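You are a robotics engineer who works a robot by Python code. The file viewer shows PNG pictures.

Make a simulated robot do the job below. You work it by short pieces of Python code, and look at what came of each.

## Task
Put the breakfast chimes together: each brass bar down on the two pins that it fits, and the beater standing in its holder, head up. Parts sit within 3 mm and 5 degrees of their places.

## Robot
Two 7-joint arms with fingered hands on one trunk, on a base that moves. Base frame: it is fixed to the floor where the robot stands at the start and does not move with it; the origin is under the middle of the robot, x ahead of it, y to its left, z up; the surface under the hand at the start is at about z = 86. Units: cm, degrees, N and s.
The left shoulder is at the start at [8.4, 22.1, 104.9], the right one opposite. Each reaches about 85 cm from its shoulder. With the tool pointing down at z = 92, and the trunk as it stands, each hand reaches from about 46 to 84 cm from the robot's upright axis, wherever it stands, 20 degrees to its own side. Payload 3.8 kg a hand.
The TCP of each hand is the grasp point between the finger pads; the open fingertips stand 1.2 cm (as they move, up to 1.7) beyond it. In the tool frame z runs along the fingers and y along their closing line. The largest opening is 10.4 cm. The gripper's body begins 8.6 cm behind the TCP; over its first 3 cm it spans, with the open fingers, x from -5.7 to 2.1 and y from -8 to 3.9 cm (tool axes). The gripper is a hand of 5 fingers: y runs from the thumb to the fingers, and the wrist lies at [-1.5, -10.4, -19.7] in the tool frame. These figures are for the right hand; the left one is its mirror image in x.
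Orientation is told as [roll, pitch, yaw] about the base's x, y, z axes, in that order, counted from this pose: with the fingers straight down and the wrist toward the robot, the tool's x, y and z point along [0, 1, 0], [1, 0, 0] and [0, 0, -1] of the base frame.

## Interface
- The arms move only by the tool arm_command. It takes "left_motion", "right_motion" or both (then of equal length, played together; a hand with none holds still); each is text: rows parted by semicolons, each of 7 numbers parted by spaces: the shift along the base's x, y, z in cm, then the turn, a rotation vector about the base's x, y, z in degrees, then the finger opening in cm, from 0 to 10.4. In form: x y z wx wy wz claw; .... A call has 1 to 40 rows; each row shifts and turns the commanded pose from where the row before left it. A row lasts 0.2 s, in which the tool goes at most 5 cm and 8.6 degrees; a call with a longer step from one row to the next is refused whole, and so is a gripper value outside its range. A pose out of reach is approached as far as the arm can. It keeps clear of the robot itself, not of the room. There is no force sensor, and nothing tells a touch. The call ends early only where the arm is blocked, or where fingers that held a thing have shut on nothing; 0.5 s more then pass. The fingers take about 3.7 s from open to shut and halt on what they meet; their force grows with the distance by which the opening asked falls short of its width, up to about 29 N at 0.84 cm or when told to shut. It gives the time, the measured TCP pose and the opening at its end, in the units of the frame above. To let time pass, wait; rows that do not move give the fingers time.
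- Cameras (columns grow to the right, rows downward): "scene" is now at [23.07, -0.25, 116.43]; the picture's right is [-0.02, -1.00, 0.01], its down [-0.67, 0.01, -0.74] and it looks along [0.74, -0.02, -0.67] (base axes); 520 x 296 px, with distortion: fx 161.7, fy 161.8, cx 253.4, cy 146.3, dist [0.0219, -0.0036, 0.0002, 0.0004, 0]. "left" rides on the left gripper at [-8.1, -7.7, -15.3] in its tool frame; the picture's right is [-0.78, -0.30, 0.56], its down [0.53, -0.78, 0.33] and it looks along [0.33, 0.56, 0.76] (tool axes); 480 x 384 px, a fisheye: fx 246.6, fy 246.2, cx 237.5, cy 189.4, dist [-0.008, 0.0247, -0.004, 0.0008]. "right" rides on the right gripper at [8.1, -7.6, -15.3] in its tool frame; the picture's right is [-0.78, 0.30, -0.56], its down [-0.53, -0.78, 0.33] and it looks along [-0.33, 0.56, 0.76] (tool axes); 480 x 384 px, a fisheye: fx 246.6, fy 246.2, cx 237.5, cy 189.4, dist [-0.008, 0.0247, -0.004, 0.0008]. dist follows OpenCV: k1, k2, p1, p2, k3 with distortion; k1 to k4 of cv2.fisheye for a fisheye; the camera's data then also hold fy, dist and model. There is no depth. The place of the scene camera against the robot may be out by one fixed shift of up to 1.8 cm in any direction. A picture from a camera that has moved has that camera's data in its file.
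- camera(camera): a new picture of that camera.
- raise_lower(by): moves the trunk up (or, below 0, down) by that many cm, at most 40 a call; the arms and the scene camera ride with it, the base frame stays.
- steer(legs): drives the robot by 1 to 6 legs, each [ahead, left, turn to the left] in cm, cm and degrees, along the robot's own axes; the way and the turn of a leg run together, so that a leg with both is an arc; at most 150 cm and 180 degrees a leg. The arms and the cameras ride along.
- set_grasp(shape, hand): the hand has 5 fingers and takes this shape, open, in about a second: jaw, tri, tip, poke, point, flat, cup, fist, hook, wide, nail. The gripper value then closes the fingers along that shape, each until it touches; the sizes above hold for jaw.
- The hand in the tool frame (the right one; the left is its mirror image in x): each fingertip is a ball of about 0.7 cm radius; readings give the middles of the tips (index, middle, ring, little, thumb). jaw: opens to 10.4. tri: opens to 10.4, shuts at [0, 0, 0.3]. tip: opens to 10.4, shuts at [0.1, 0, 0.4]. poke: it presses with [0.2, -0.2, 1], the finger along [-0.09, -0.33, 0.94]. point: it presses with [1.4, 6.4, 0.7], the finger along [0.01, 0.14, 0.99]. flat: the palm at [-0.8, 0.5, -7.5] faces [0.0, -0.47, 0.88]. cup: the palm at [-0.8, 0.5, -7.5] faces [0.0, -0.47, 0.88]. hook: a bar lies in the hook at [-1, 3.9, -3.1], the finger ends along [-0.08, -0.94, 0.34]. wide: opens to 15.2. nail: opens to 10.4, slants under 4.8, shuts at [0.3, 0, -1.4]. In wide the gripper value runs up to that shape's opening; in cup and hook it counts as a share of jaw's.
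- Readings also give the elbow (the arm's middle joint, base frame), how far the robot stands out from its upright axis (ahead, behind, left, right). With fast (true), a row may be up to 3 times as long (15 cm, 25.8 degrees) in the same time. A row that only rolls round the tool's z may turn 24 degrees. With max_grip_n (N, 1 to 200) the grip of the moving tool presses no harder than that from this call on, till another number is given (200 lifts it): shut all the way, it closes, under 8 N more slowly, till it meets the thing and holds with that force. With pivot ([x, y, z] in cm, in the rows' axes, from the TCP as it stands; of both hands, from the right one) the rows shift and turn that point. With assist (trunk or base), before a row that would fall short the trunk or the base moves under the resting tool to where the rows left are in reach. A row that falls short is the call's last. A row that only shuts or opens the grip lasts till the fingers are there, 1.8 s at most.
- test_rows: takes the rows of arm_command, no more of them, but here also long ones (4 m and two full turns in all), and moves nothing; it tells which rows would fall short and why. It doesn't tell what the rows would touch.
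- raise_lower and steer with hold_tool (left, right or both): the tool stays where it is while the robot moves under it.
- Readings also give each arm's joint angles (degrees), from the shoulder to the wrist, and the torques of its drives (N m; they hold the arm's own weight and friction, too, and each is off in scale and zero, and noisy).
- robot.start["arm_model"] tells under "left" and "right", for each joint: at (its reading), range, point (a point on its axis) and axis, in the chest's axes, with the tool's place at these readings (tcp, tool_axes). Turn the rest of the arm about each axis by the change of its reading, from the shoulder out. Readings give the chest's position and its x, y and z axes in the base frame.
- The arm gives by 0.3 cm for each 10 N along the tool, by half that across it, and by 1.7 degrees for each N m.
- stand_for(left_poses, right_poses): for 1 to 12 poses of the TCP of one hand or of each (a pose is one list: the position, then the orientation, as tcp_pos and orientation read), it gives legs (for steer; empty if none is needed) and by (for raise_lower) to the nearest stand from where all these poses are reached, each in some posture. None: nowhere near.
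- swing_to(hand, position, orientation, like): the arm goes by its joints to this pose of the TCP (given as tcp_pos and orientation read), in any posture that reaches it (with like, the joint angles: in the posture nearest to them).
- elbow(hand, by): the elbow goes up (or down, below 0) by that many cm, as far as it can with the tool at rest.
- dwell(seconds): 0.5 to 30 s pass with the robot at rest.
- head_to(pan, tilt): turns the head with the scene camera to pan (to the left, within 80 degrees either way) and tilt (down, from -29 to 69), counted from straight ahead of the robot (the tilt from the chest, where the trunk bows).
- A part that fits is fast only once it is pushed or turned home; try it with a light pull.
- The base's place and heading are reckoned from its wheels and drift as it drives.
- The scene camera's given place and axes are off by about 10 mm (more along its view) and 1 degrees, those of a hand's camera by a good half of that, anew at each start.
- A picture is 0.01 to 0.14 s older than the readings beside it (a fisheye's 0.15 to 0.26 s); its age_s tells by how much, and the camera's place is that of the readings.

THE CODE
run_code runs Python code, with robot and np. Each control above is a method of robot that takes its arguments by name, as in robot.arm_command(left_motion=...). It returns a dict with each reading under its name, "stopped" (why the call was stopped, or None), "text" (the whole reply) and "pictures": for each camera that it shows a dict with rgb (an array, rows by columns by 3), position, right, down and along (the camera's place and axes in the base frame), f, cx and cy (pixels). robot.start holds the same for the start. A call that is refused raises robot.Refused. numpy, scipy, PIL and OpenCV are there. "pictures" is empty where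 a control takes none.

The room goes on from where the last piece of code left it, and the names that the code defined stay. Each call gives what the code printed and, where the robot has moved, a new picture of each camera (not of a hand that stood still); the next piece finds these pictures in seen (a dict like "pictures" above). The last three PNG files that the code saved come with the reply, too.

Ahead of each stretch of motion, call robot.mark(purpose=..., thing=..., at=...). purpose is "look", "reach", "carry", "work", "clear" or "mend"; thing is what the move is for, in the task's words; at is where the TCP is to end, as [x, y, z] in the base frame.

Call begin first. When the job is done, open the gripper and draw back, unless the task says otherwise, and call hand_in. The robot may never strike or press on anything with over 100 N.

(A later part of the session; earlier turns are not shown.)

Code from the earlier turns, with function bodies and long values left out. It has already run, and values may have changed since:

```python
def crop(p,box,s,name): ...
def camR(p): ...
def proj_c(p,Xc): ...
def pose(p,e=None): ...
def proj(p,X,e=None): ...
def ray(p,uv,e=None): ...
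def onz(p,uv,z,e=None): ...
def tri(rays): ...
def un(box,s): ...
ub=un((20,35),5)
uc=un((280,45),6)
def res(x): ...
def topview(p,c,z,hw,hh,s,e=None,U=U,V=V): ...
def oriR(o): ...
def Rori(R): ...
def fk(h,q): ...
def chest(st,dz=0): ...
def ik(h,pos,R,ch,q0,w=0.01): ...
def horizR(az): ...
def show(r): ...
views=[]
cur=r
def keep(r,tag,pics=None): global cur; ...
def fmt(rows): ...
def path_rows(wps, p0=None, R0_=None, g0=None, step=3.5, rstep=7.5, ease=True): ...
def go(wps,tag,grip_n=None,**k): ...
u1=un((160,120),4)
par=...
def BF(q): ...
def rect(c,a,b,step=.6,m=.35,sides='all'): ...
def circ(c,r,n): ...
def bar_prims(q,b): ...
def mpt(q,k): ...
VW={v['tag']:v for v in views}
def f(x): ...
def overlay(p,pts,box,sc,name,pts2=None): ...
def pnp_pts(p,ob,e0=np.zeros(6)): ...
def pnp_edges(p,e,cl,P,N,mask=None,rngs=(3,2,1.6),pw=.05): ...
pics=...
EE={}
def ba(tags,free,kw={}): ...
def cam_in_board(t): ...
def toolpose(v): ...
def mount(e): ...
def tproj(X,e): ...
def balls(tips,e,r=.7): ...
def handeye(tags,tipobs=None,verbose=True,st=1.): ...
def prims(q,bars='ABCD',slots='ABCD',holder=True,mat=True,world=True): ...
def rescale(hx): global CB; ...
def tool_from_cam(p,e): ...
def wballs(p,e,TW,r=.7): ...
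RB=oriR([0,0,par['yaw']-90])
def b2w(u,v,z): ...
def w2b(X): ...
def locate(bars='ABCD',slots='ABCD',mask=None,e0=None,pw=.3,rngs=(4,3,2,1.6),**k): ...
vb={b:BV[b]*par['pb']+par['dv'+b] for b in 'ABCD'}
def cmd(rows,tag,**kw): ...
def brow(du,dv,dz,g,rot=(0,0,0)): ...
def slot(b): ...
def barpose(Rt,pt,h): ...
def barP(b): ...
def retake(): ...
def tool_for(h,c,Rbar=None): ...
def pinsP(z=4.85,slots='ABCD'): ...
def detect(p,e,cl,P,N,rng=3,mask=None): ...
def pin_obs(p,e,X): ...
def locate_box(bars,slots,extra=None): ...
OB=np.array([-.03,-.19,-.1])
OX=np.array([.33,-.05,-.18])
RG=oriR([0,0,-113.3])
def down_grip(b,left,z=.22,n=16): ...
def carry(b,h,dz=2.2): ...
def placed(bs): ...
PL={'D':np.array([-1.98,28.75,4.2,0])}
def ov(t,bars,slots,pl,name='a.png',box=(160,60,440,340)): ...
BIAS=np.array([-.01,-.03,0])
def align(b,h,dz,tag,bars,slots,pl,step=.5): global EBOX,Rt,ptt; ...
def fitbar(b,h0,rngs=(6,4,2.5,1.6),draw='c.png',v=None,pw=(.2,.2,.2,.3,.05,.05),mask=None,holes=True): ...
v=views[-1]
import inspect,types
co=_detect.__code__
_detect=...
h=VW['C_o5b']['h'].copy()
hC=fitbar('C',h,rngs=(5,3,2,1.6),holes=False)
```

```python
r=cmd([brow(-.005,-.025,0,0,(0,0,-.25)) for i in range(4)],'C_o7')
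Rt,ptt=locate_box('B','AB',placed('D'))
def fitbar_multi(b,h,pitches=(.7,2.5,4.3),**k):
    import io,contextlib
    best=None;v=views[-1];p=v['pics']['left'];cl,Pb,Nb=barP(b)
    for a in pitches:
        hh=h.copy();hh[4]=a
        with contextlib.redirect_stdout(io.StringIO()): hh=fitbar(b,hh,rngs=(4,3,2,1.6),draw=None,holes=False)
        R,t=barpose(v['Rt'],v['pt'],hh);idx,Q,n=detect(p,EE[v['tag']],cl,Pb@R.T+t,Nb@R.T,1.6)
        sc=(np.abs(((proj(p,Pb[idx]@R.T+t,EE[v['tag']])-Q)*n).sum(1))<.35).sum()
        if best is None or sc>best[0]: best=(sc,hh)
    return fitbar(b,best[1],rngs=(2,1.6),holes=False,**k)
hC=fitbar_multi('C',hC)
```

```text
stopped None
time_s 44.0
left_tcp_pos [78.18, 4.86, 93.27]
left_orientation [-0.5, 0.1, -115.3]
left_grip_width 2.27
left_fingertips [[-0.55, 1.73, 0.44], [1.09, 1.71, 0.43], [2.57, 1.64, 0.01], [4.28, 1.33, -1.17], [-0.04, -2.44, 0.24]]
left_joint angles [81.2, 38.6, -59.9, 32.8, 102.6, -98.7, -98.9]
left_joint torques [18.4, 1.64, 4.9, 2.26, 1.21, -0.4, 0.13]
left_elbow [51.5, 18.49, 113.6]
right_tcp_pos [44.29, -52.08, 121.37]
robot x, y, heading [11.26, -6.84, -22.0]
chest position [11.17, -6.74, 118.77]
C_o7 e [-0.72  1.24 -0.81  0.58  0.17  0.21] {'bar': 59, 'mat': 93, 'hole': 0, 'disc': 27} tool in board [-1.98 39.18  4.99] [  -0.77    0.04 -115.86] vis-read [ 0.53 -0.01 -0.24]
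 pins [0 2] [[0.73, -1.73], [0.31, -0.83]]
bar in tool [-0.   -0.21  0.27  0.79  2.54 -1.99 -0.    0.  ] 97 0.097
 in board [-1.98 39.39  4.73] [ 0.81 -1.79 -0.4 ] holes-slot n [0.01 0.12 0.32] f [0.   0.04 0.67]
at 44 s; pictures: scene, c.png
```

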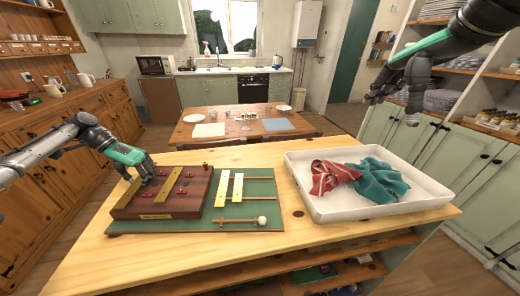

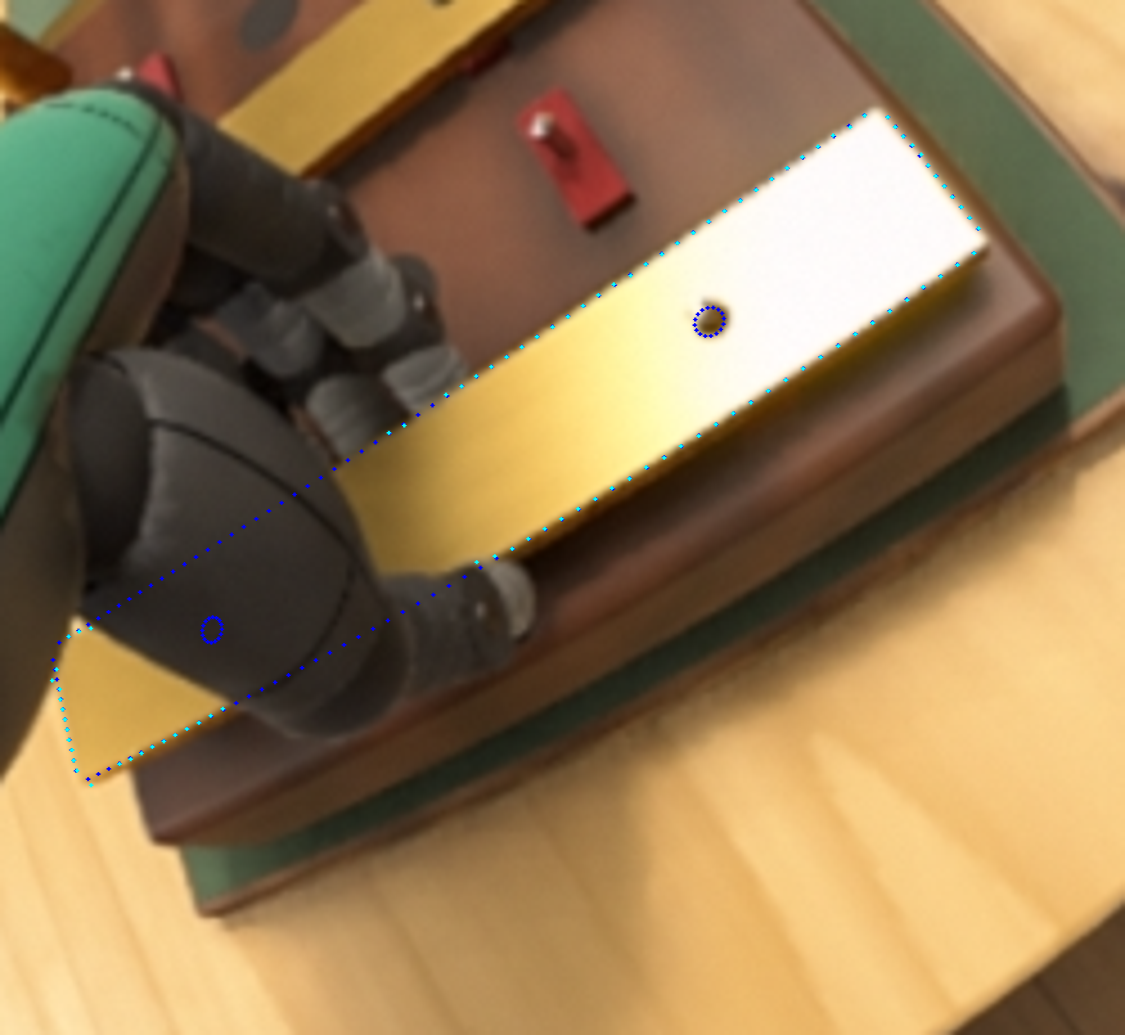

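```python
r=cmd([brow(0,0,-.25,0),brow(0,0,-.25,0)],'C_seat')
Rt,ptt=locate_box('B','AB',placed('D'));hC=fitbar_multi('C',hC,draw=None)
v=views[-1]
if v['df'][2]<.6 and v['dn'][2]<.6:
    robot.mark(purpose='clear',thing='longest brass bar',at=[float(a) for a in ptt+[0,0,4]])
    r=cmd([brow(0,0,0,4.3)],'C_open')
    Rt,ptt=locate_box('B','AB',placed('D'));hC=fitbar_multi('C',hC)
```

```text
stopped None
time_s 44.9
left_tcp_pos [78.25, 4.73, 92.84]
left_orientation [-0.6, 0.0, -115.5]
left_grip_width 2.27
left_fingertips [[-0.55, 1.73, 0.44], [1.09, 1.71, 0.43], [2.74, 1.66, -0.01], [4.28, 1.33, -1.17], [-0.04, -2.44, 0.24]]
left_joint angles [81.1, 37.9, -59.8, 31.5, 102.4, -98.7, -99.7]
left_joint torques [17.36, 0.72, 3.59, 1.6, 0.72, -0.07, -0.01]
left_elbow [51.84, 18.11, 113.42]
right_tcp_pos [44.24, -52.08, 121.38]
robot x, y, heading [11.27, -6.84, -22.0]
chest position [11.2, -6.63, 118.73]
C_seat e [-0.79  1.16 -0.67  0.54  0.12  0.3 ] {'bar': 51, 'mat': 93, 'hole': 3, 'disc': 26} tool in board [-2.02 39.1   4.63] [  -0.75   -0.03 -115.82] vis-read [ 0.4   0.06 -0.18]
 pins [0 2] [[0.42, -1.19], [0.18, -0.9]]
bar in tool [ 0.02 -0.21  0.25  0.87  1.22 -1.82 -0.    0.  ] 97 0.085
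 in board [-1.99 39.31  4.38] [ 0.85 -0.48 -0.52] holes-slot n [-0.    0.06  0.1 ] f [-0.01 -0.05  0.19]
stopped None
time_s 46.4
left_tcp_pos [78.25, 4.73, 92.8]
left_orientation [-0.5, 0.1, -115.5]
left_grip_width 4.55
left_fingertips [[-0.6, 3.46, 0.43], [1.06, 2.86, 0.4], [2.88, 2.92, 0.13], [4.14, 3.11, -1.22], [-0.06, -3.02, 0.31]]
left_joint angles [81.0, 37.9, -59.8, 31.4, 102.4, -98.6, -99.8]
left_joint torques [15.27, 1.36, 3.53, 1.79, 0.75, 0.06, 0.01]
left_elbow [51.84, 18.11, 113.42]
right_tcp_pos [44.04, -52.09, 121.56]
robot x, y, heading [11.27, -6.84, -22.0]
chest position [11.17, -6.63, 118.73]
C_open e [-0.81  1.22 -0.7   0.58  0.19  0.22] {'bar': 52, 'mat': 94, 'hole': 1, 'disc': 24} tool in board [-2.   39.16  4.61] [  -0.76   -0.   -115.84] vis-read [ 0.44  0.1  -0.16]
 pins [0 2 3] [[0.13, -0.02], [0.54, -0.95], [-0.28, -0.89]]
bar in tool [-0.   -0.23  0.39  0.13  0.16 -1.85 -0.    0.  ] 105 0.08
 in board [-1.99 39.39  4.21] [ 0.15  0.6  -0.5 ] holes-slot n [-0.01  0.13  0.04] f [-0.01  0.04 -0.07]
at 46 s; pictures: scene, left, c.png
```

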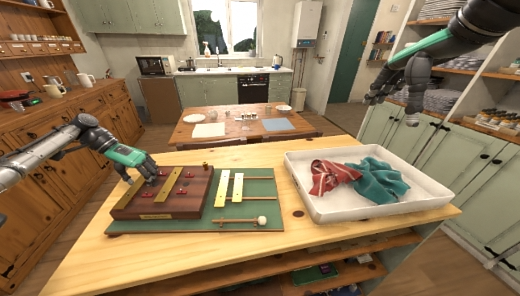

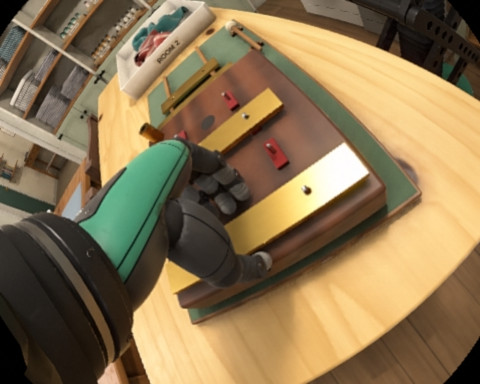

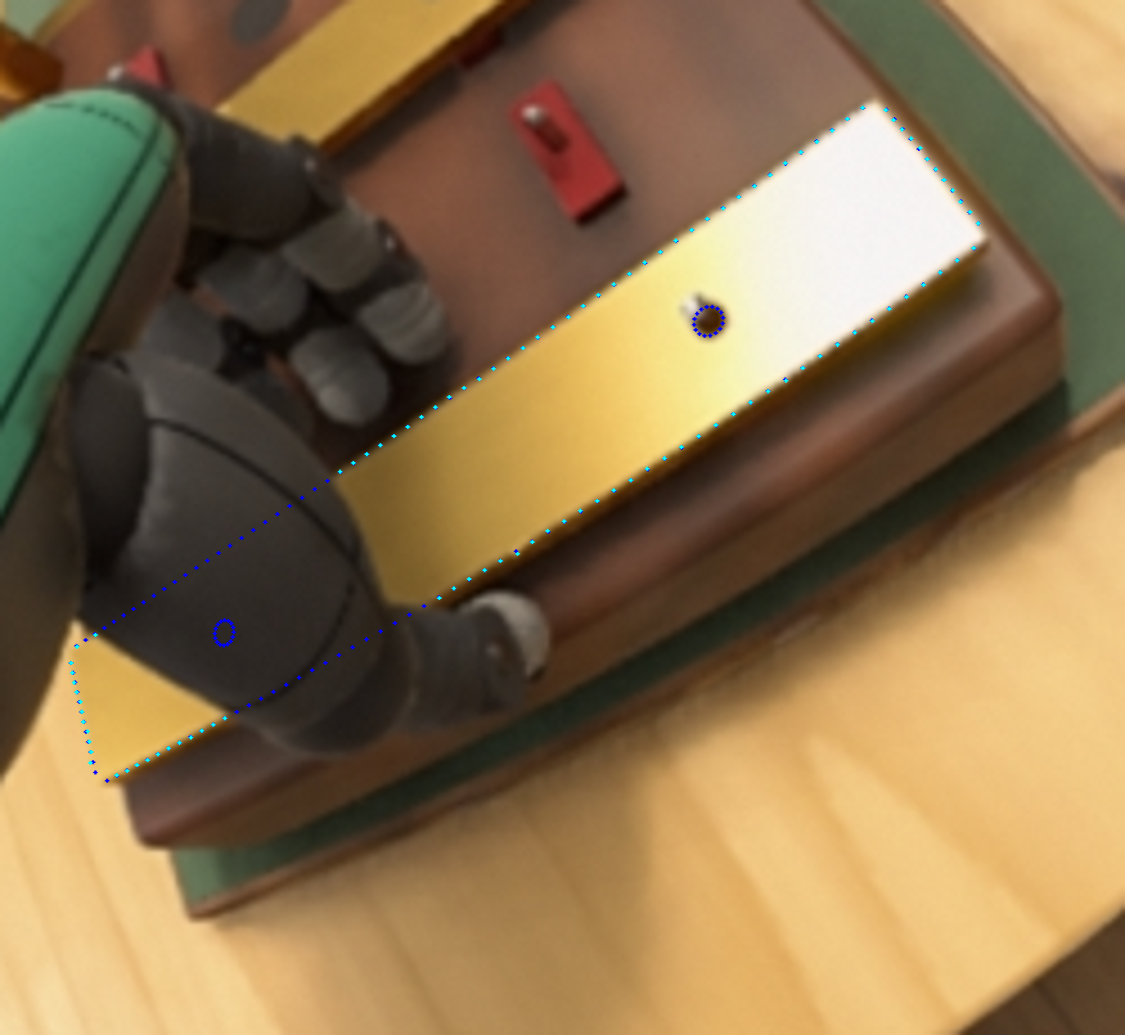

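```python
PL['C']=np.array([-1.99,39.38,4.21,-.4])
def to_bar(b,name,left,g0):
    global Rt,ptt
    t=b2w(-.25+par['du'+b],vb[b]-.1,.2)
    robot.mark(purpose='reach',thing=name,at=[float(a) for a in t])
    p0=np.array(cur['left_tcp_pos'])-[0,0,.15];R0c=oriR(cur['left_orientation']);v1=w2b(p0+OX)[1]
    w=[(p0+[0,0,2.2],R0c,g0,1.3),(b2w(-2,v1-3,8.8)-OX,RG,3.8,3),(b2w(-1,min(vb[b]+7,14),8.3)-OB,RG,3.8,4.5),(b2w(-.25,vb[b]+.5,4.5)-OB,RG,3.8,3),(t+[0,0,1.45]-OB,RG,3.8,1.5)]
    r=go(w,b+'_pre',p0=p0,R0_=R0c)
    Rt,ptt=locate(bars=left,slots='')
    print(vb[b],w2b(views[-1]['tips']@Rt.T+ptt))
    crop(views[-1]['pics']['scene'],(100,140,290,240),6,'a.png')
to_bar('B','shortest brass bar','AB',4.9)
```

```text
14 rows
stopped None
time_s 49.7
left_tcp_pos [66.85, -26.52, 89.86]
left_orientation [-0.1, 0.0, -113.4]
left_grip_width 3.65
left_fingertips [[-0.56, 2.66, 0.34], [1.09, 2.59, 0.33], [2.78, 2.72, -0.04], [4.23, 2.79, -1.24], [-0.01, -2.6, 0.31]]
left_joint angles [76.5, 17.0, -66.9, 53.2, 97.7, -73.8, -63.5]
left_joint torques [17.9, -0.22, 5.78, 2.23, 0.82, 0.51, 0.07]
left_elbow [50.87, 7.22, 110.03]
right_tcp_pos [44.07, -52.12, 121.54]
robot x, y, heading [11.27, -6.84, -22.0]
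chest position [11.19, -6.65, 118.76]
B_pre e [-0.8   0.85 -0.66  0.39  0.23  0.16] 179 0.096 tool [ 66.89 -26.63  89.88] [  -0.31   -0.01 -113.73] board [-0.28  5.6   1.85] vis-read [ 0.04 -0.11  0.02]
5.648508451296567 [[-0.85  2.94  1.51]
 [ 0.8   3.01  1.51]
 [ 2.49  2.87  1.87]
 [ 3.94  2.79  3.07]
 [-0.28  8.2   1.54]]
at 50 s; pictures: scene, left, a.png
```

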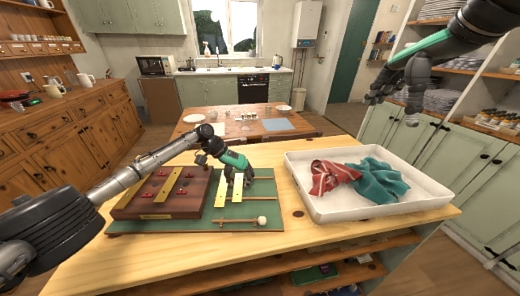

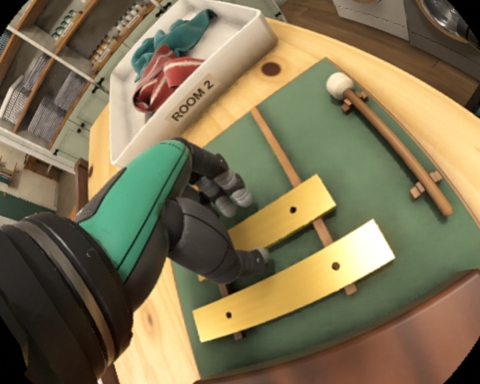

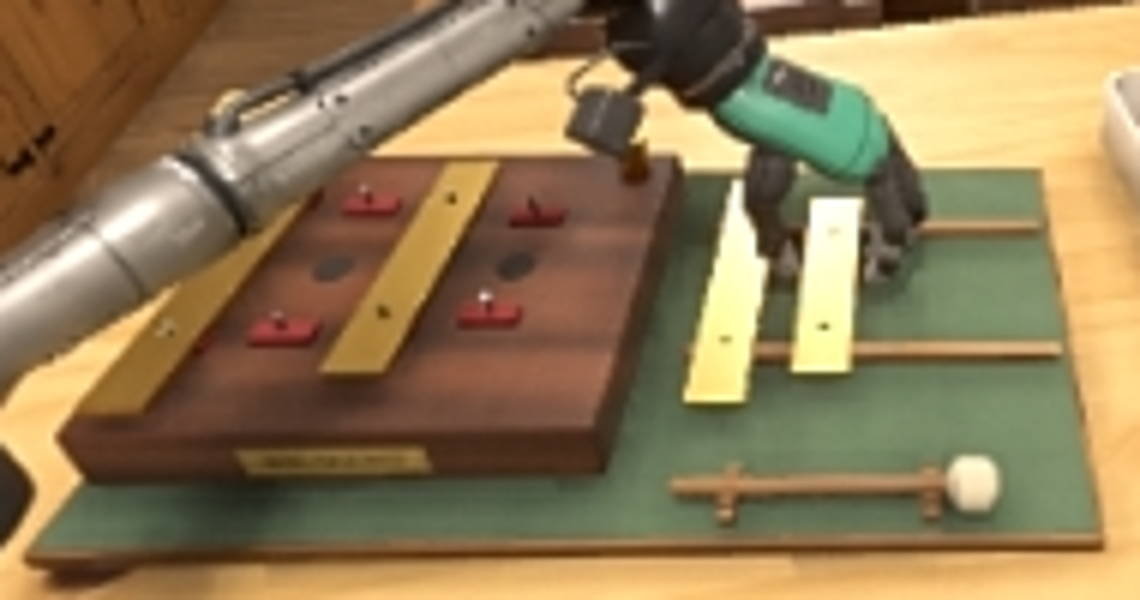

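```python
Rt,ptt,hB=down_grip('B','A',z=.24,n=16)
v=views[-1]
if 2<v['w']<2.9 and abs(hB[2]-.27)<.25 and abs(hB[4])<3:
    hh=hB.copy();hh[2]+=.06;hh[3]=.4;hh[5]+=.4
    r=carry('B',hh,2.1)
    EBOX=EE['D_o2'].copy()
    Rt,ptt=locate_box('A','A',placed('CD'));hB=fitbar('B',hB)
    ov('B_over','A','AB','CD',box=(200,110,480,384))
```

```text
stopped None
time_s 52.2
left_tcp_pos [66.91, -26.66, 88.32]
left_orientation [0.2, -0.1, -113.2]
left_grip_width 2.49
left_fingertips [[-0.58, 1.81, 0.39], [1.07, 1.92, 0.41], [2.68, 1.83, -0.02], [4.28, 1.54, -1.22], [-0.07, -2.31, 0.3]]
left_joint angles [75.2, 16.3, -66.9, 51.6, 97.1, -72.5, -65.0]
left_joint torques [16.24, -1.17, 4.84, 1.84, 0.61, 0.28, 0.04]
left_elbow [50.59, 7.17, 109.5]
right_tcp_pos [44.04, -52.09, 121.55]
robot x, y, heading [11.26, -6.84, -22.0]
chest position [11.16, -6.62, 118.76]
B_grip e [-0.65  0.78 -0.67  0.43  0.17  0.24] 133 0.082 tool [ 67.   -26.76  88.31] [   0.09   -0.05 -113.44] board [-0.12  5.53  0.28] vis-read [ 0.09 -0.1  -0.01]
bar in tool [ 0.15 -0.01  0.34  0.23  0.2  -1.65 -0.    0.2 ] 93 0.064
 in board [ 0.03  5.54 -0.06] [ 0.18 -0.29  1.7 ] holes-slot n [  2.01 -18.16  -4.31] f [  2.01 -17.93  -4.27]
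12 rows
stopped None
time_s 55.0
left_tcp_pos [72.05, -9.16, 94.83]
left_orientation [-0.2, 0.0, -113.9]
left_grip_width 2.45
left_fingertips [[-0.58, 1.81, 0.39], [1.07, 1.92, 0.41], [2.68, 1.83, -0.02], [4.28, 1.54, -1.22], [-0.07, -2.31, 0.3]]
left_joint angles [76.7, 39.5, -61.8, 62.6, 105.0, -85.7, -72.8]
left_joint torques [18.03, 1.41, 7.23, 1.82, 1.11, 0.31, 0.06]
left_elbow [51.02, 18.96, 111.41]
right_tcp_pos [44.34, -52.14, 121.45]
robot x, y, heading [11.27, -6.84, -22.0]
chest position [11.21, -6.85, 118.72]
B_over e [-1.11  0.86 -0.55  0.58  0.35  0.15] {'bar': 105, 'mat': 72, 'hole': 8, 'disc': 20} tool in board [-2.12 23.61  6.72] [  -0.51   -0.05 -114.42] vis-read [ 0.33 -0.22 -0.08]
 pins [0 1] [[0.59, -0.6], [0.29, -0.12]]
bar in tool [ 0.12 -0.01  0.35  0.47  0.19 -2.29 -0.    0.26] 93 0.067
 in board [-2.   23.62  6.37] [0.43 0.32 1.36] holes-slot n [-0.02 -0.06  2.16] f [-0.02  0.13  2.12]
at 55 s; pictures: scene, left, c.png, a.png
```

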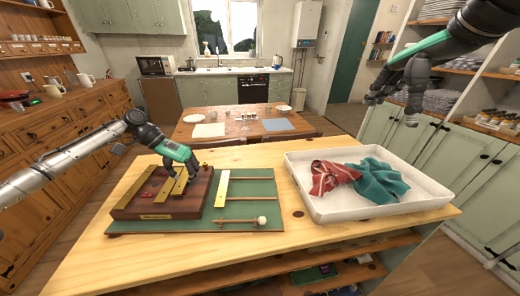

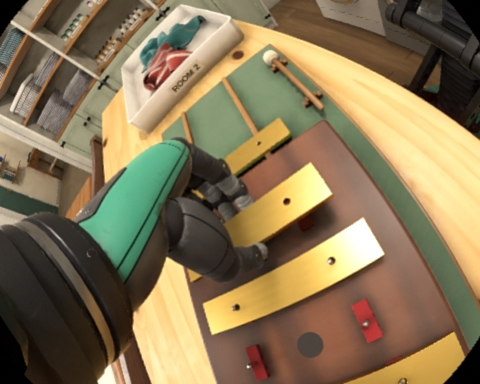

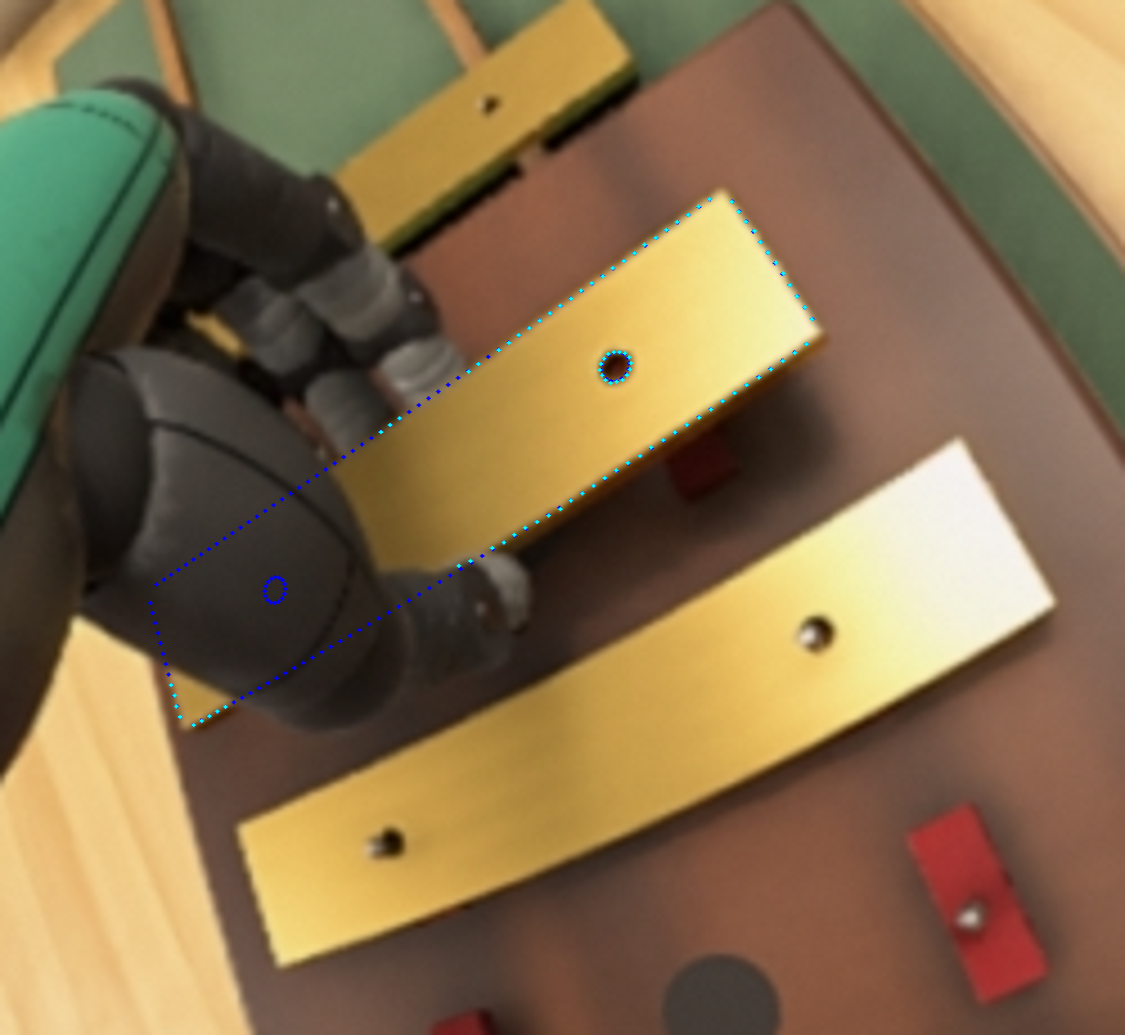

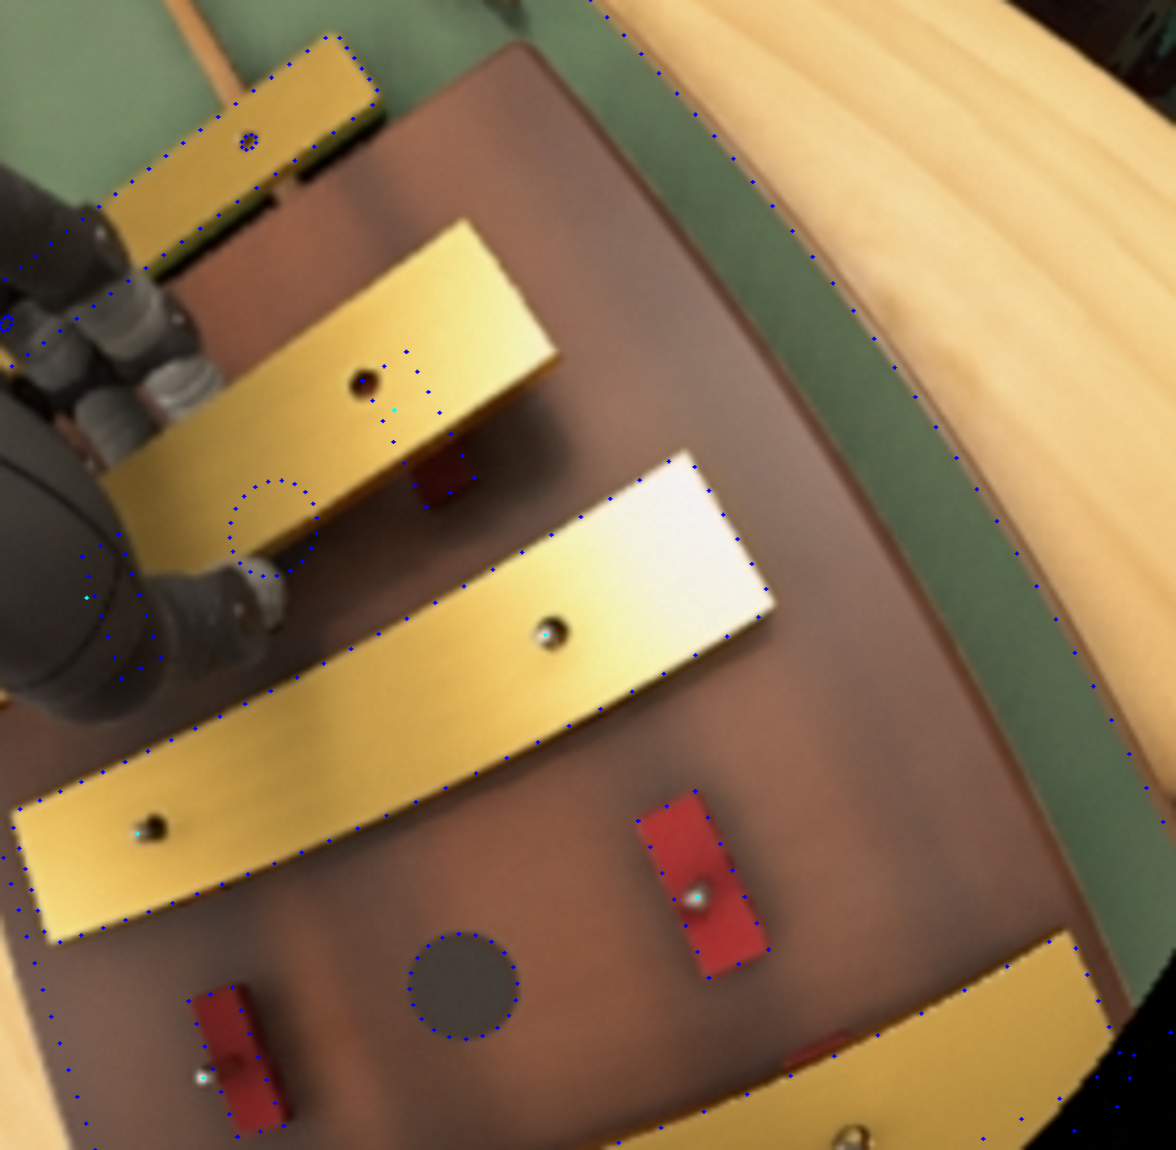

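```python
def slow(du,dv,dz,rot=(0,0,0),n=4,g=0):
    w=np.ones(n);w[0]=w[-1]=.6;w/=w.sum()
    return [brow(du*a,dv*a,dz*a,g,np.array(rot)*a) for a in w]
EBOX=EE['B_over'].copy()
r=cmd(slow(0,-.2,-.6,(0,-.3,-1.6)),'B_o2')
Rt,ptt=locate_box('A','A',placed('CD'));hB=fitbar('B',hB,rngs=(3,2,1.6),draw=None)
```

```text
stopped None
time_s 56.0
left_tcp_pos [72.0, -9.62, 94.22]
left_orientation [-0.3, 0.0, -115.5]
left_grip_width 2.45
left_fingertips [[-0.58, 1.81, 0.39], [1.07, 1.92, 0.41], [2.68, 1.83, -0.02], [4.28, 1.54, -1.22], [-0.07, -2.31, 0.3]]
left_joint angles [76.5, 38.5, -62.0, 61.3, 104.9, -86.2, -74.5]
left_joint torques [17.94, 0.45, 6.97, 1.78, 1.11, 0.25, 0.04]
left_elbow [51.51, 18.35, 111.62]
right_tcp_pos [44.33, -52.14, 121.46]
robot x, y, heading [11.26, -6.84, -22.0]
chest position [11.2, -6.85, 118.72]
B_o2 e [-0.93  1.02 -0.72  0.33  0.25 -0.05] {'bar': 100, 'mat': 71, 'hole': 9, 'disc': 20} tool in board [-2.15 23.47  6.13] [  -0.58   -0.02 -115.58] vis-read [ 0.29  0.13 -0.05]
 pins [0 1] [[0.48, -0.49], [-0.08, -0.27]]
bar in tool [ 0.12  0.    0.36  0.35  0.25 -2.33 -0.    0.22] 93 0.078
 in board [-2.03 23.47  5.77] [0.34 0.33 0.24] holes-slot n [-0.05 -0.13  1.56] f [-0.05 -0.1   1.52]
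at 56 s; pictures: scene, left
```

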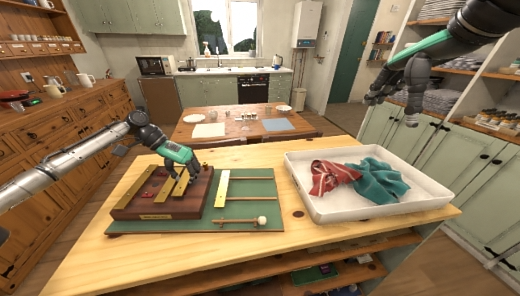

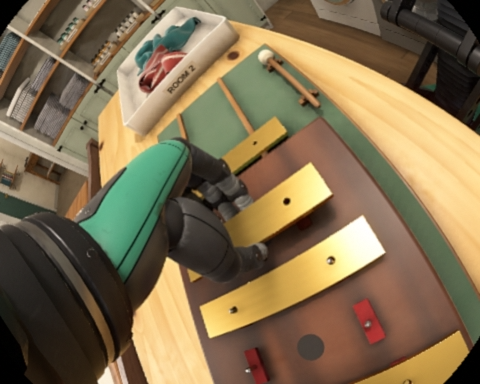

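```python
r=cmd([brow(.03,.04,-.1,0,(0,0,-.2)),brow(.02,.03,-.15,0,(0,0,-.15)),brow(0,0,-.22,0),brow(0,0,-.25,0),brow(0,0,-.2,0)],'B_o3')
Rt,ptt=locate_box('A','A',placed('CD'));hB=fitbar_multi('B',hB,pitches=(-3,.3,3.5))
```

```text
stopped None
time_s 57.3
left_tcp_pos [72.12, -9.46, 93.31]
left_orientation [0.1, 0.0, -115.9]
left_grip_width 2.33
left_fingertips [[-0.58, 1.81, 0.39], [1.07, 1.92, 0.41], [2.8, 1.84, -0.02], [4.28, 1.54, -1.22], [-0.07, -2.31, 0.3]]
left_joint angles [75.7, 38.3, -61.9, 60.9, 104.6, -85.7, -75.8]
left_joint torques [17.63, 1.15, 6.87, 1.79, 0.96, 0.34, -0.01]
left_elbow [51.1, 18.42, 111.14]
right_tcp_pos [44.33, -52.16, 121.45]
robot x, y, heading [11.26, -6.84, -22.0]
chest position [11.19, -6.87, 118.72]
B_o3 e [-0.88  1.   -0.73  0.47  0.28  0.1 ] {'bar': 100, 'mat': 72, 'hole': 8, 'disc': 20} tool in board [-2.1  23.54  5.31] [  -0.13   -0.01 -116.34] vis-read [0.25 0.01 0.04]
 pins [0 1] [[0.35, -0.75], [-0.1, -0.26]]
bar in tool [ 0.15 -0.07  0.3   0.16  0.47 -1.93  0.    0.  ] 79 0.071
 in board [-1.95 23.6   5.01] [ 0.15 -0.34 -0.92] holes-slot n [0.04 0.08 0.76] f [ 0.04 -0.04  0.81]
at 57 s; pictures: scene, left, c.png
```

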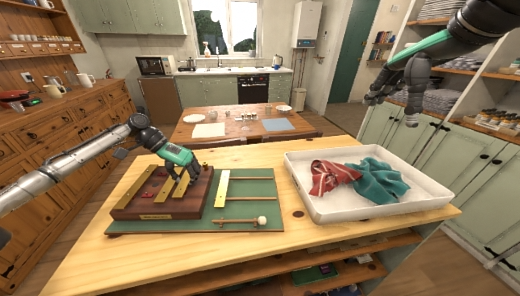

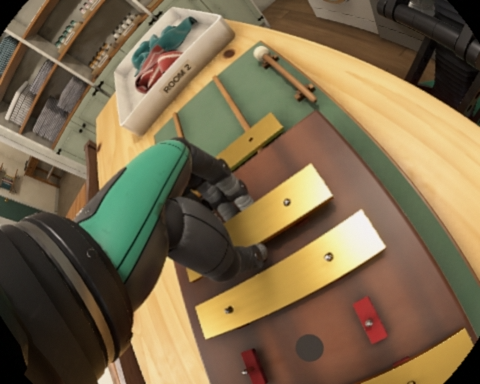

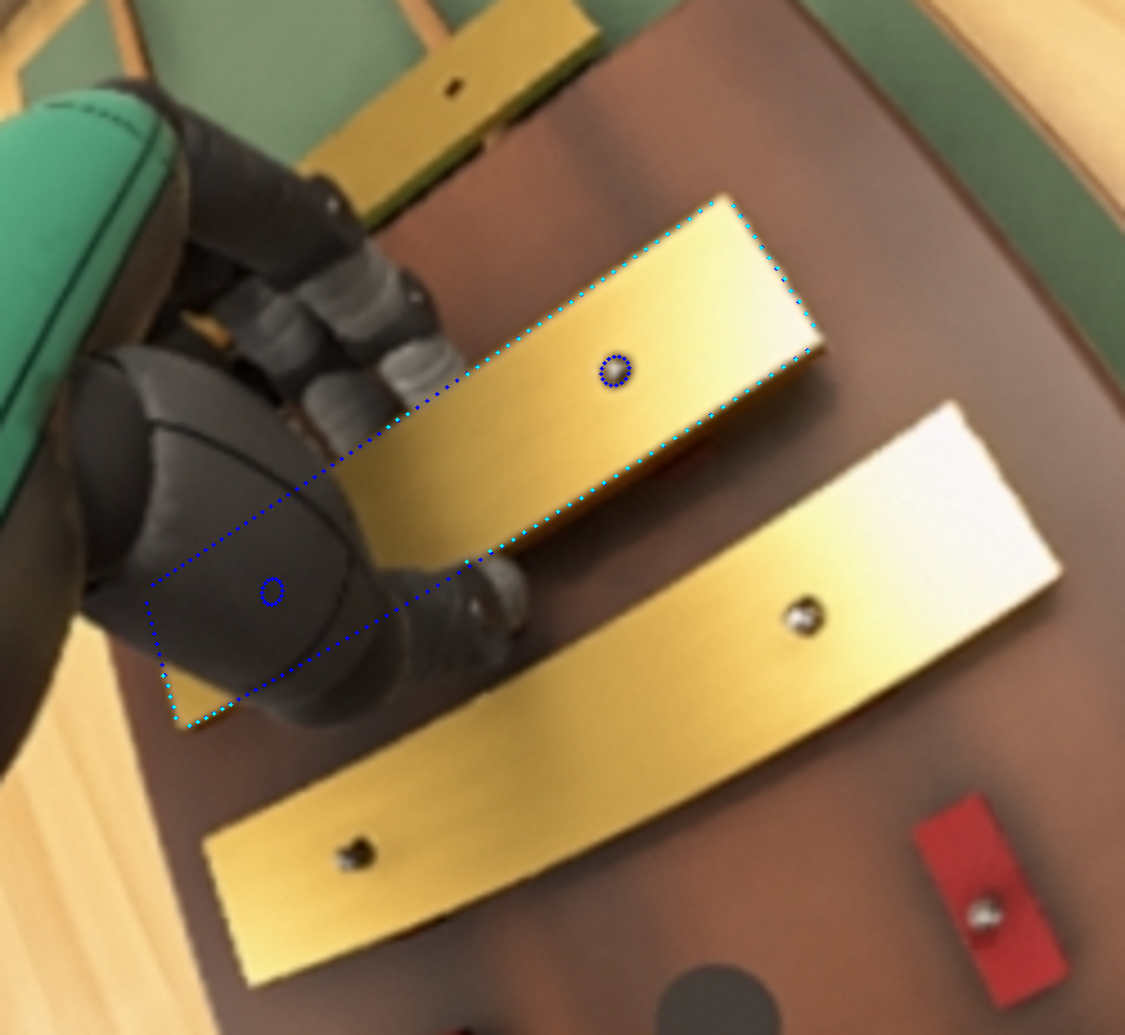

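```python
r=cmd(slow(-.02,-.02,-.75,(0,0,.3),n=3),'B_seat')
Rt,ptt=locate_box('A','A',placed('CD'));hB=fitbar_multi('B',hB,pitches=(.3,3.5),draw=None)
v=views[-1]
if v['df'][2]<.5 and v['dn'][2]<.5:
    robot.mark(purpose='clear',thing='shortest brass bar',at=[float(a) for a in ptt+[0,0,4]])
    r=cmd([brow(0,0,0,3.6)],'B_open')
    Rt,ptt=locate_box('A','A',placed('CD'));hB=fitbar_multi('B',hB,pitches=(.3,3.5))
```

```text
stopped None
time_s 58.3
left_tcp_pos [72.15, -9.43, 92.98]
left_orientation [0.2, 0.2, -116.0]
left_grip_width 2.35
left_fingertips [[-0.58, 1.81, 0.39], [1.07, 1.92, 0.41], [2.78, 1.84, -0.05], [4.28, 1.54, -1.22], [-0.07, -2.31, 0.3]]
left_joint angles [75.3, 38.1, -61.9, 60.5, 104.3, -85.3, -76.3]
left_joint torques [15.96, 0.64, 5.46, 1.67, 0.56, 0.36, -0.01]
left_elbow [50.9, 18.31, 110.99]
right_tcp_pos [44.06, -52.16, 121.41]
robot x, y, heading [11.26, -6.84, -22.0]
chest position [11.18, -6.78, 118.77]
B_seat e [-0.87  1.07 -0.66  0.48  0.3  -0.04] {'bar': 95, 'mat': 72, 'hole': 8, 'disc': 20} tool in board [-2.09 23.54  4.7 ] [  -0.12    0.02 -116.28] vis-read [ 0.23 -0.02 -0.25]
 pins [0 1] [[-0.09, -1.17], [-0.16, -0.2]]
bar in tool [ 0.16 -0.05  0.31  0.18  0.33 -1.72  0.    0.  ] 79 0.082
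 in board [-1.93 23.58  4.39] [ 0.2  -0.22 -1.07] holes-slot n [0.05 0.07 0.14] f [ 0.05 -0.07  0.17]
stopped None
time_s 59.8
left_tcp_pos [72.17, -9.47, 92.96]
left_orientation [0.2, 0.1, -116.0]
left_grip_width 3.85
left_fingertips [[-0.57, 2.83, 0.39], [1.04, 2.6, 0.35], [2.73, 2.46, 0.06], [4.24, 2.73, -1.23], [-0.04, -2.56, 0.33]]
left_joint angles [75.2, 38.0, -61.9, 60.4, 104.3, -85.3, -76.4]
left_joint torques [14.94, 1.26, 5.03, 1.2, 0.53, 0.16, -0.04]
left_elbow [51.11, 18.12, 110.94]
right_tcp_pos [44.07, -52.13, 121.42]
robot x, y, heading [11.27, -6.84, -22.0]
chest position [11.19, -6.75, 118.76]
B_open e [-0.86  0.91 -0.65  0.5   0.34  0.14] {'bar': 93, 'mat': 71, 'hole': 9, 'disc': 20} tool in board [-2.07 23.5   4.68] [   0.01    0.03 -116.33] vis-read [ 0.21 -0.03 -0.25]
 pins [0 1] [[0.7, -0.75], [0.37, -0.24]]
bar in tool [ 0.15 -0.02  0.48  0.04 -0.2  -2.16  0.    0.  ] 89 0.052
 in board [-1.92 23.52  4.19] [ 0.07  0.19 -0.68] holes-slot n [ 0.07 -0.02 -0.02] f [ 0.07 -0.11 -0.05]
at 60 s; pictures: scene, left, c.png
```

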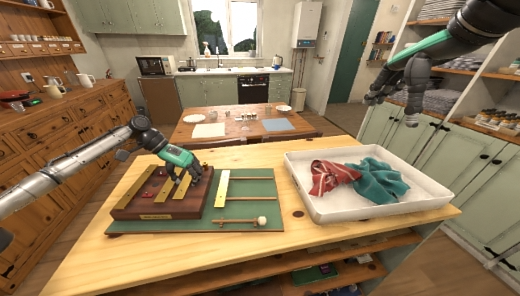

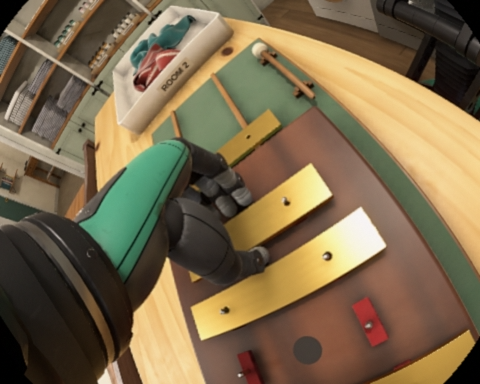

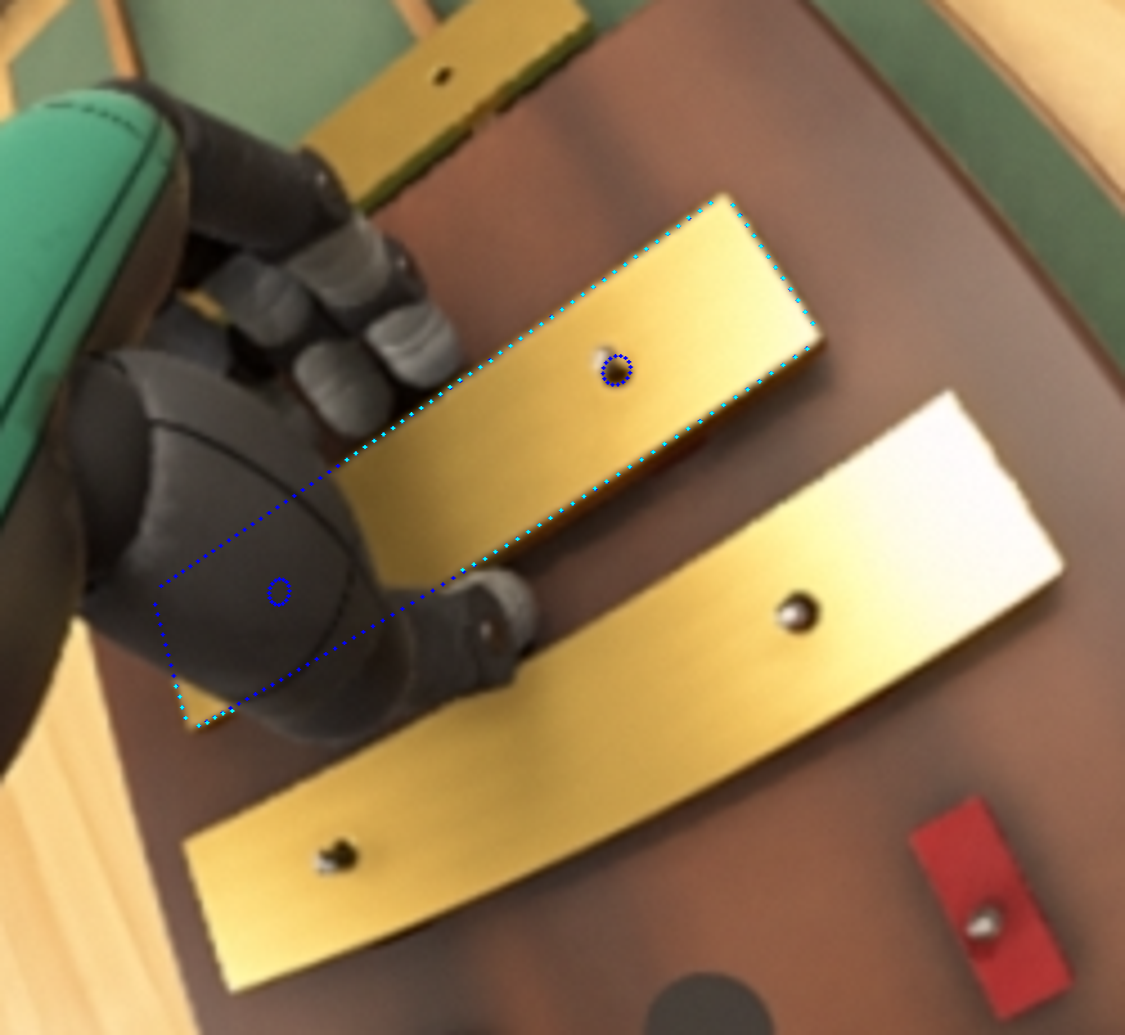

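```python
PL['B']=np.array([-1.92,23.52,4.19,-.6])
print('box corner',w2b(tri([ray(pics['in1'],u1(805,765),EE['in1']),ray(pics['s_l'],uc(841,645),EE['s_l']),ray(pics['s_r'],ub(372,617),EE['s_r'])])[0]))
to_bar('A','last brass bar','A',4.2)
```

```text
box corner [-12.77  16.29   3.  ]
9 rows
stopped None
time_s 62.2
left_tcp_pos [69.25, -21.29, 89.61]
left_orientation [-0.4, 0.1, -113.1]
left_grip_width 3.87
left_fingertips [[-0.58, 2.56, 0.42], [1.04, 2.6, 0.35], [2.64, 2.6, 0.01], [4.2, 2.84, -1.2], [-0.01, -2.67, 0.33]]
left_joint angles [75.7, 23.8, -66.2, 55.2, 100.1, -75.9, -67.4]
left_joint torques [17.44, -0.3, 6.01, 2.14, 0.8, 0.36, 0.05]
left_elbow [51.4, 10.7, 109.7]
right_tcp_pos [44.11, -52.14, 121.41]
robot x, y, heading [11.26, -6.84, -22.0]
chest position [11.24, -6.74, 118.69]
A_pre e [-0.74  0.93 -0.71  0.47  0.23  0.15] 117 0.112 tool [ 69.37 -21.34  89.63] [  -0.44    0.02 -113.35] board [-0.11 11.44  1.6 ] vis-read [ 0.12 -0.05  0.02]
11.297842087866952 [[-0.69  8.88  1.18]
 [ 0.93  8.84  1.24]
 [ 2.53  8.84  1.57]
 [ 4.1   8.61  2.77]
 [-0.13 14.11  1.27]]
at 62 s; pictures: scene, left, a.png
```

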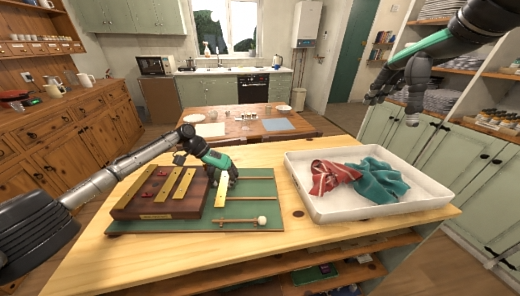

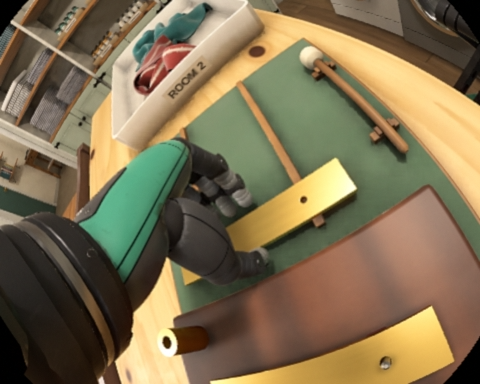

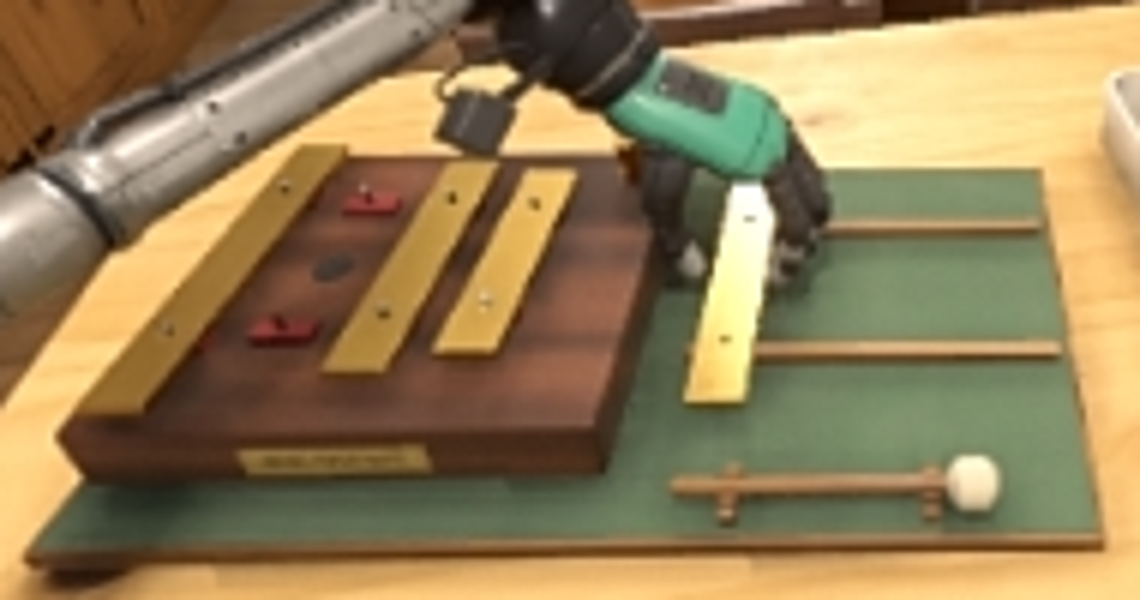

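```python
rows=path_rows([(b2w(-.2,vb['A']-.12,1.2),RB,3.8),(b2w(-.2,vb['A']-.12,.25),RB,3.8)],p0=ptt,R0_=Rt,step=.55)
r=cmd(rows+[brow(0,0,0,0),brow(0,0,0,0)],'A_grip',max_grip_n=17)
EBOX=EE['A_pre'].copy()
Rt,ptt=locate_box('','A',placed('B'));hA=fitbar('A',np.array([.12,-.05,.28,0,0,-2.]),draw='b.png')
v=views[-1]
if 2<v['w']<2.9 and abs(hA[2]-.27)<.25 and abs(hA[4])<3:
    hh=hA.copy();hh[2]+=.05;hh[3]=.4;hh[5]=-2.3
    r=carry('A',hh,2.1)
    EBOX=EE['C_o2'].copy()
    Rt,ptt=locate_box('','A',placed('BCD'));hA=fitbar('A',hA)
    ov('A_over','','A','BCD',box=(180,90,460,370))
```

```text
stopped None
time_s 64.8
left_tcp_pos [69.0, -21.42, 88.47]
left_orientation [0.2, 0.0, -113.0]
left_grip_width 2.57
left_fingertips [[-0.65, 1.71, 0.31], [1.1, 1.82, 0.43], [2.77, 1.8, 0.01], [4.33, 1.36, -1.15], [0.03, -2.4, 0.34]]
left_joint angles [74.2, 23.7, -66.2, 55.6, 99.4, -74.3, -68.0]
left_joint torques [17.06, 0.4, 4.54, 0.93, 0.35, 0.14, 0.03]
left_elbow [51.24, 10.82, 109.41]
right_tcp_pos [44.07, -52.15, 121.41]
robot x, y, heading [11.26, -6.84, -22.0]
chest position [11.19, -6.75, 118.69]
A_grip e [-0.76  0.66 -0.55  0.37  0.34  0.26] {'bar': 20, 'mat': 55, 'disc': 0} tool in board [-0.36 10.94  0.26] [   0.07    0.07 -113.41] vis-read [-0.06 -0.28 -0.18]
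bar in tool [ 0.37 -0.13  0.3  -0.19  0.05 -0.73  0.    0.25] 102 0.086
 in board [ 0.01 11.07 -0.04] [-0.12 -0.12  0.81] holes-slot n [  2.   -23.06  -4.29] f [  1.99 -22.92  -4.26]
14 rows
stopped None
time_s 68.0
left_tcp_pos [75.84, 0.2, 94.7]
left_orientation [-0.1, -0.1, -115.6]
left_grip_width 2.46
left_fingertips [[-0.72, 1.74, 0.39], [0.99, 1.69, 0.47], [2.77, 1.8, 0.01], [4.33, 1.36, -1.15], [0.03, -2.4, 0.34]]
left_joint angles [77.8, 42.5, -59.1, 49.9, 105.2, -94.6, -87.5]
left_joint torques [18.46, 1.13, 6.27, 1.87, 1.1, 0.03, -0.05]
left_elbow [50.81, 20.37, 112.51]
right_tcp_pos [44.18, -52.27, 121.46]
robot x, y, heading [11.27, -6.84, -22.0]
chest position [11.16, -6.76, 118.78]
A_over e [-0.96  1.13 -0.62  0.62  0.2   0.16] {'bar': 116, 'mat': 93, 'disc': 2} tool in board [-2.38 33.85  6.53] [  -0.34   -0.29 -116.2 ] vis-read [ 0.39 -0.08 -0.14]
bar in tool [ 0.33 -0.16  0.35 -0.62 -0.03 -0.92  0.    0.28] 106 0.096
 in board [-2.05 34.    6.18] [-0.91  0.38 -1.8 ] holes-slot n [-0.06  0.09  1.98] f [-0.06 -0.22  1.92]
at 68 s; pictures: scene, left, b.png, c.png, a.png
```

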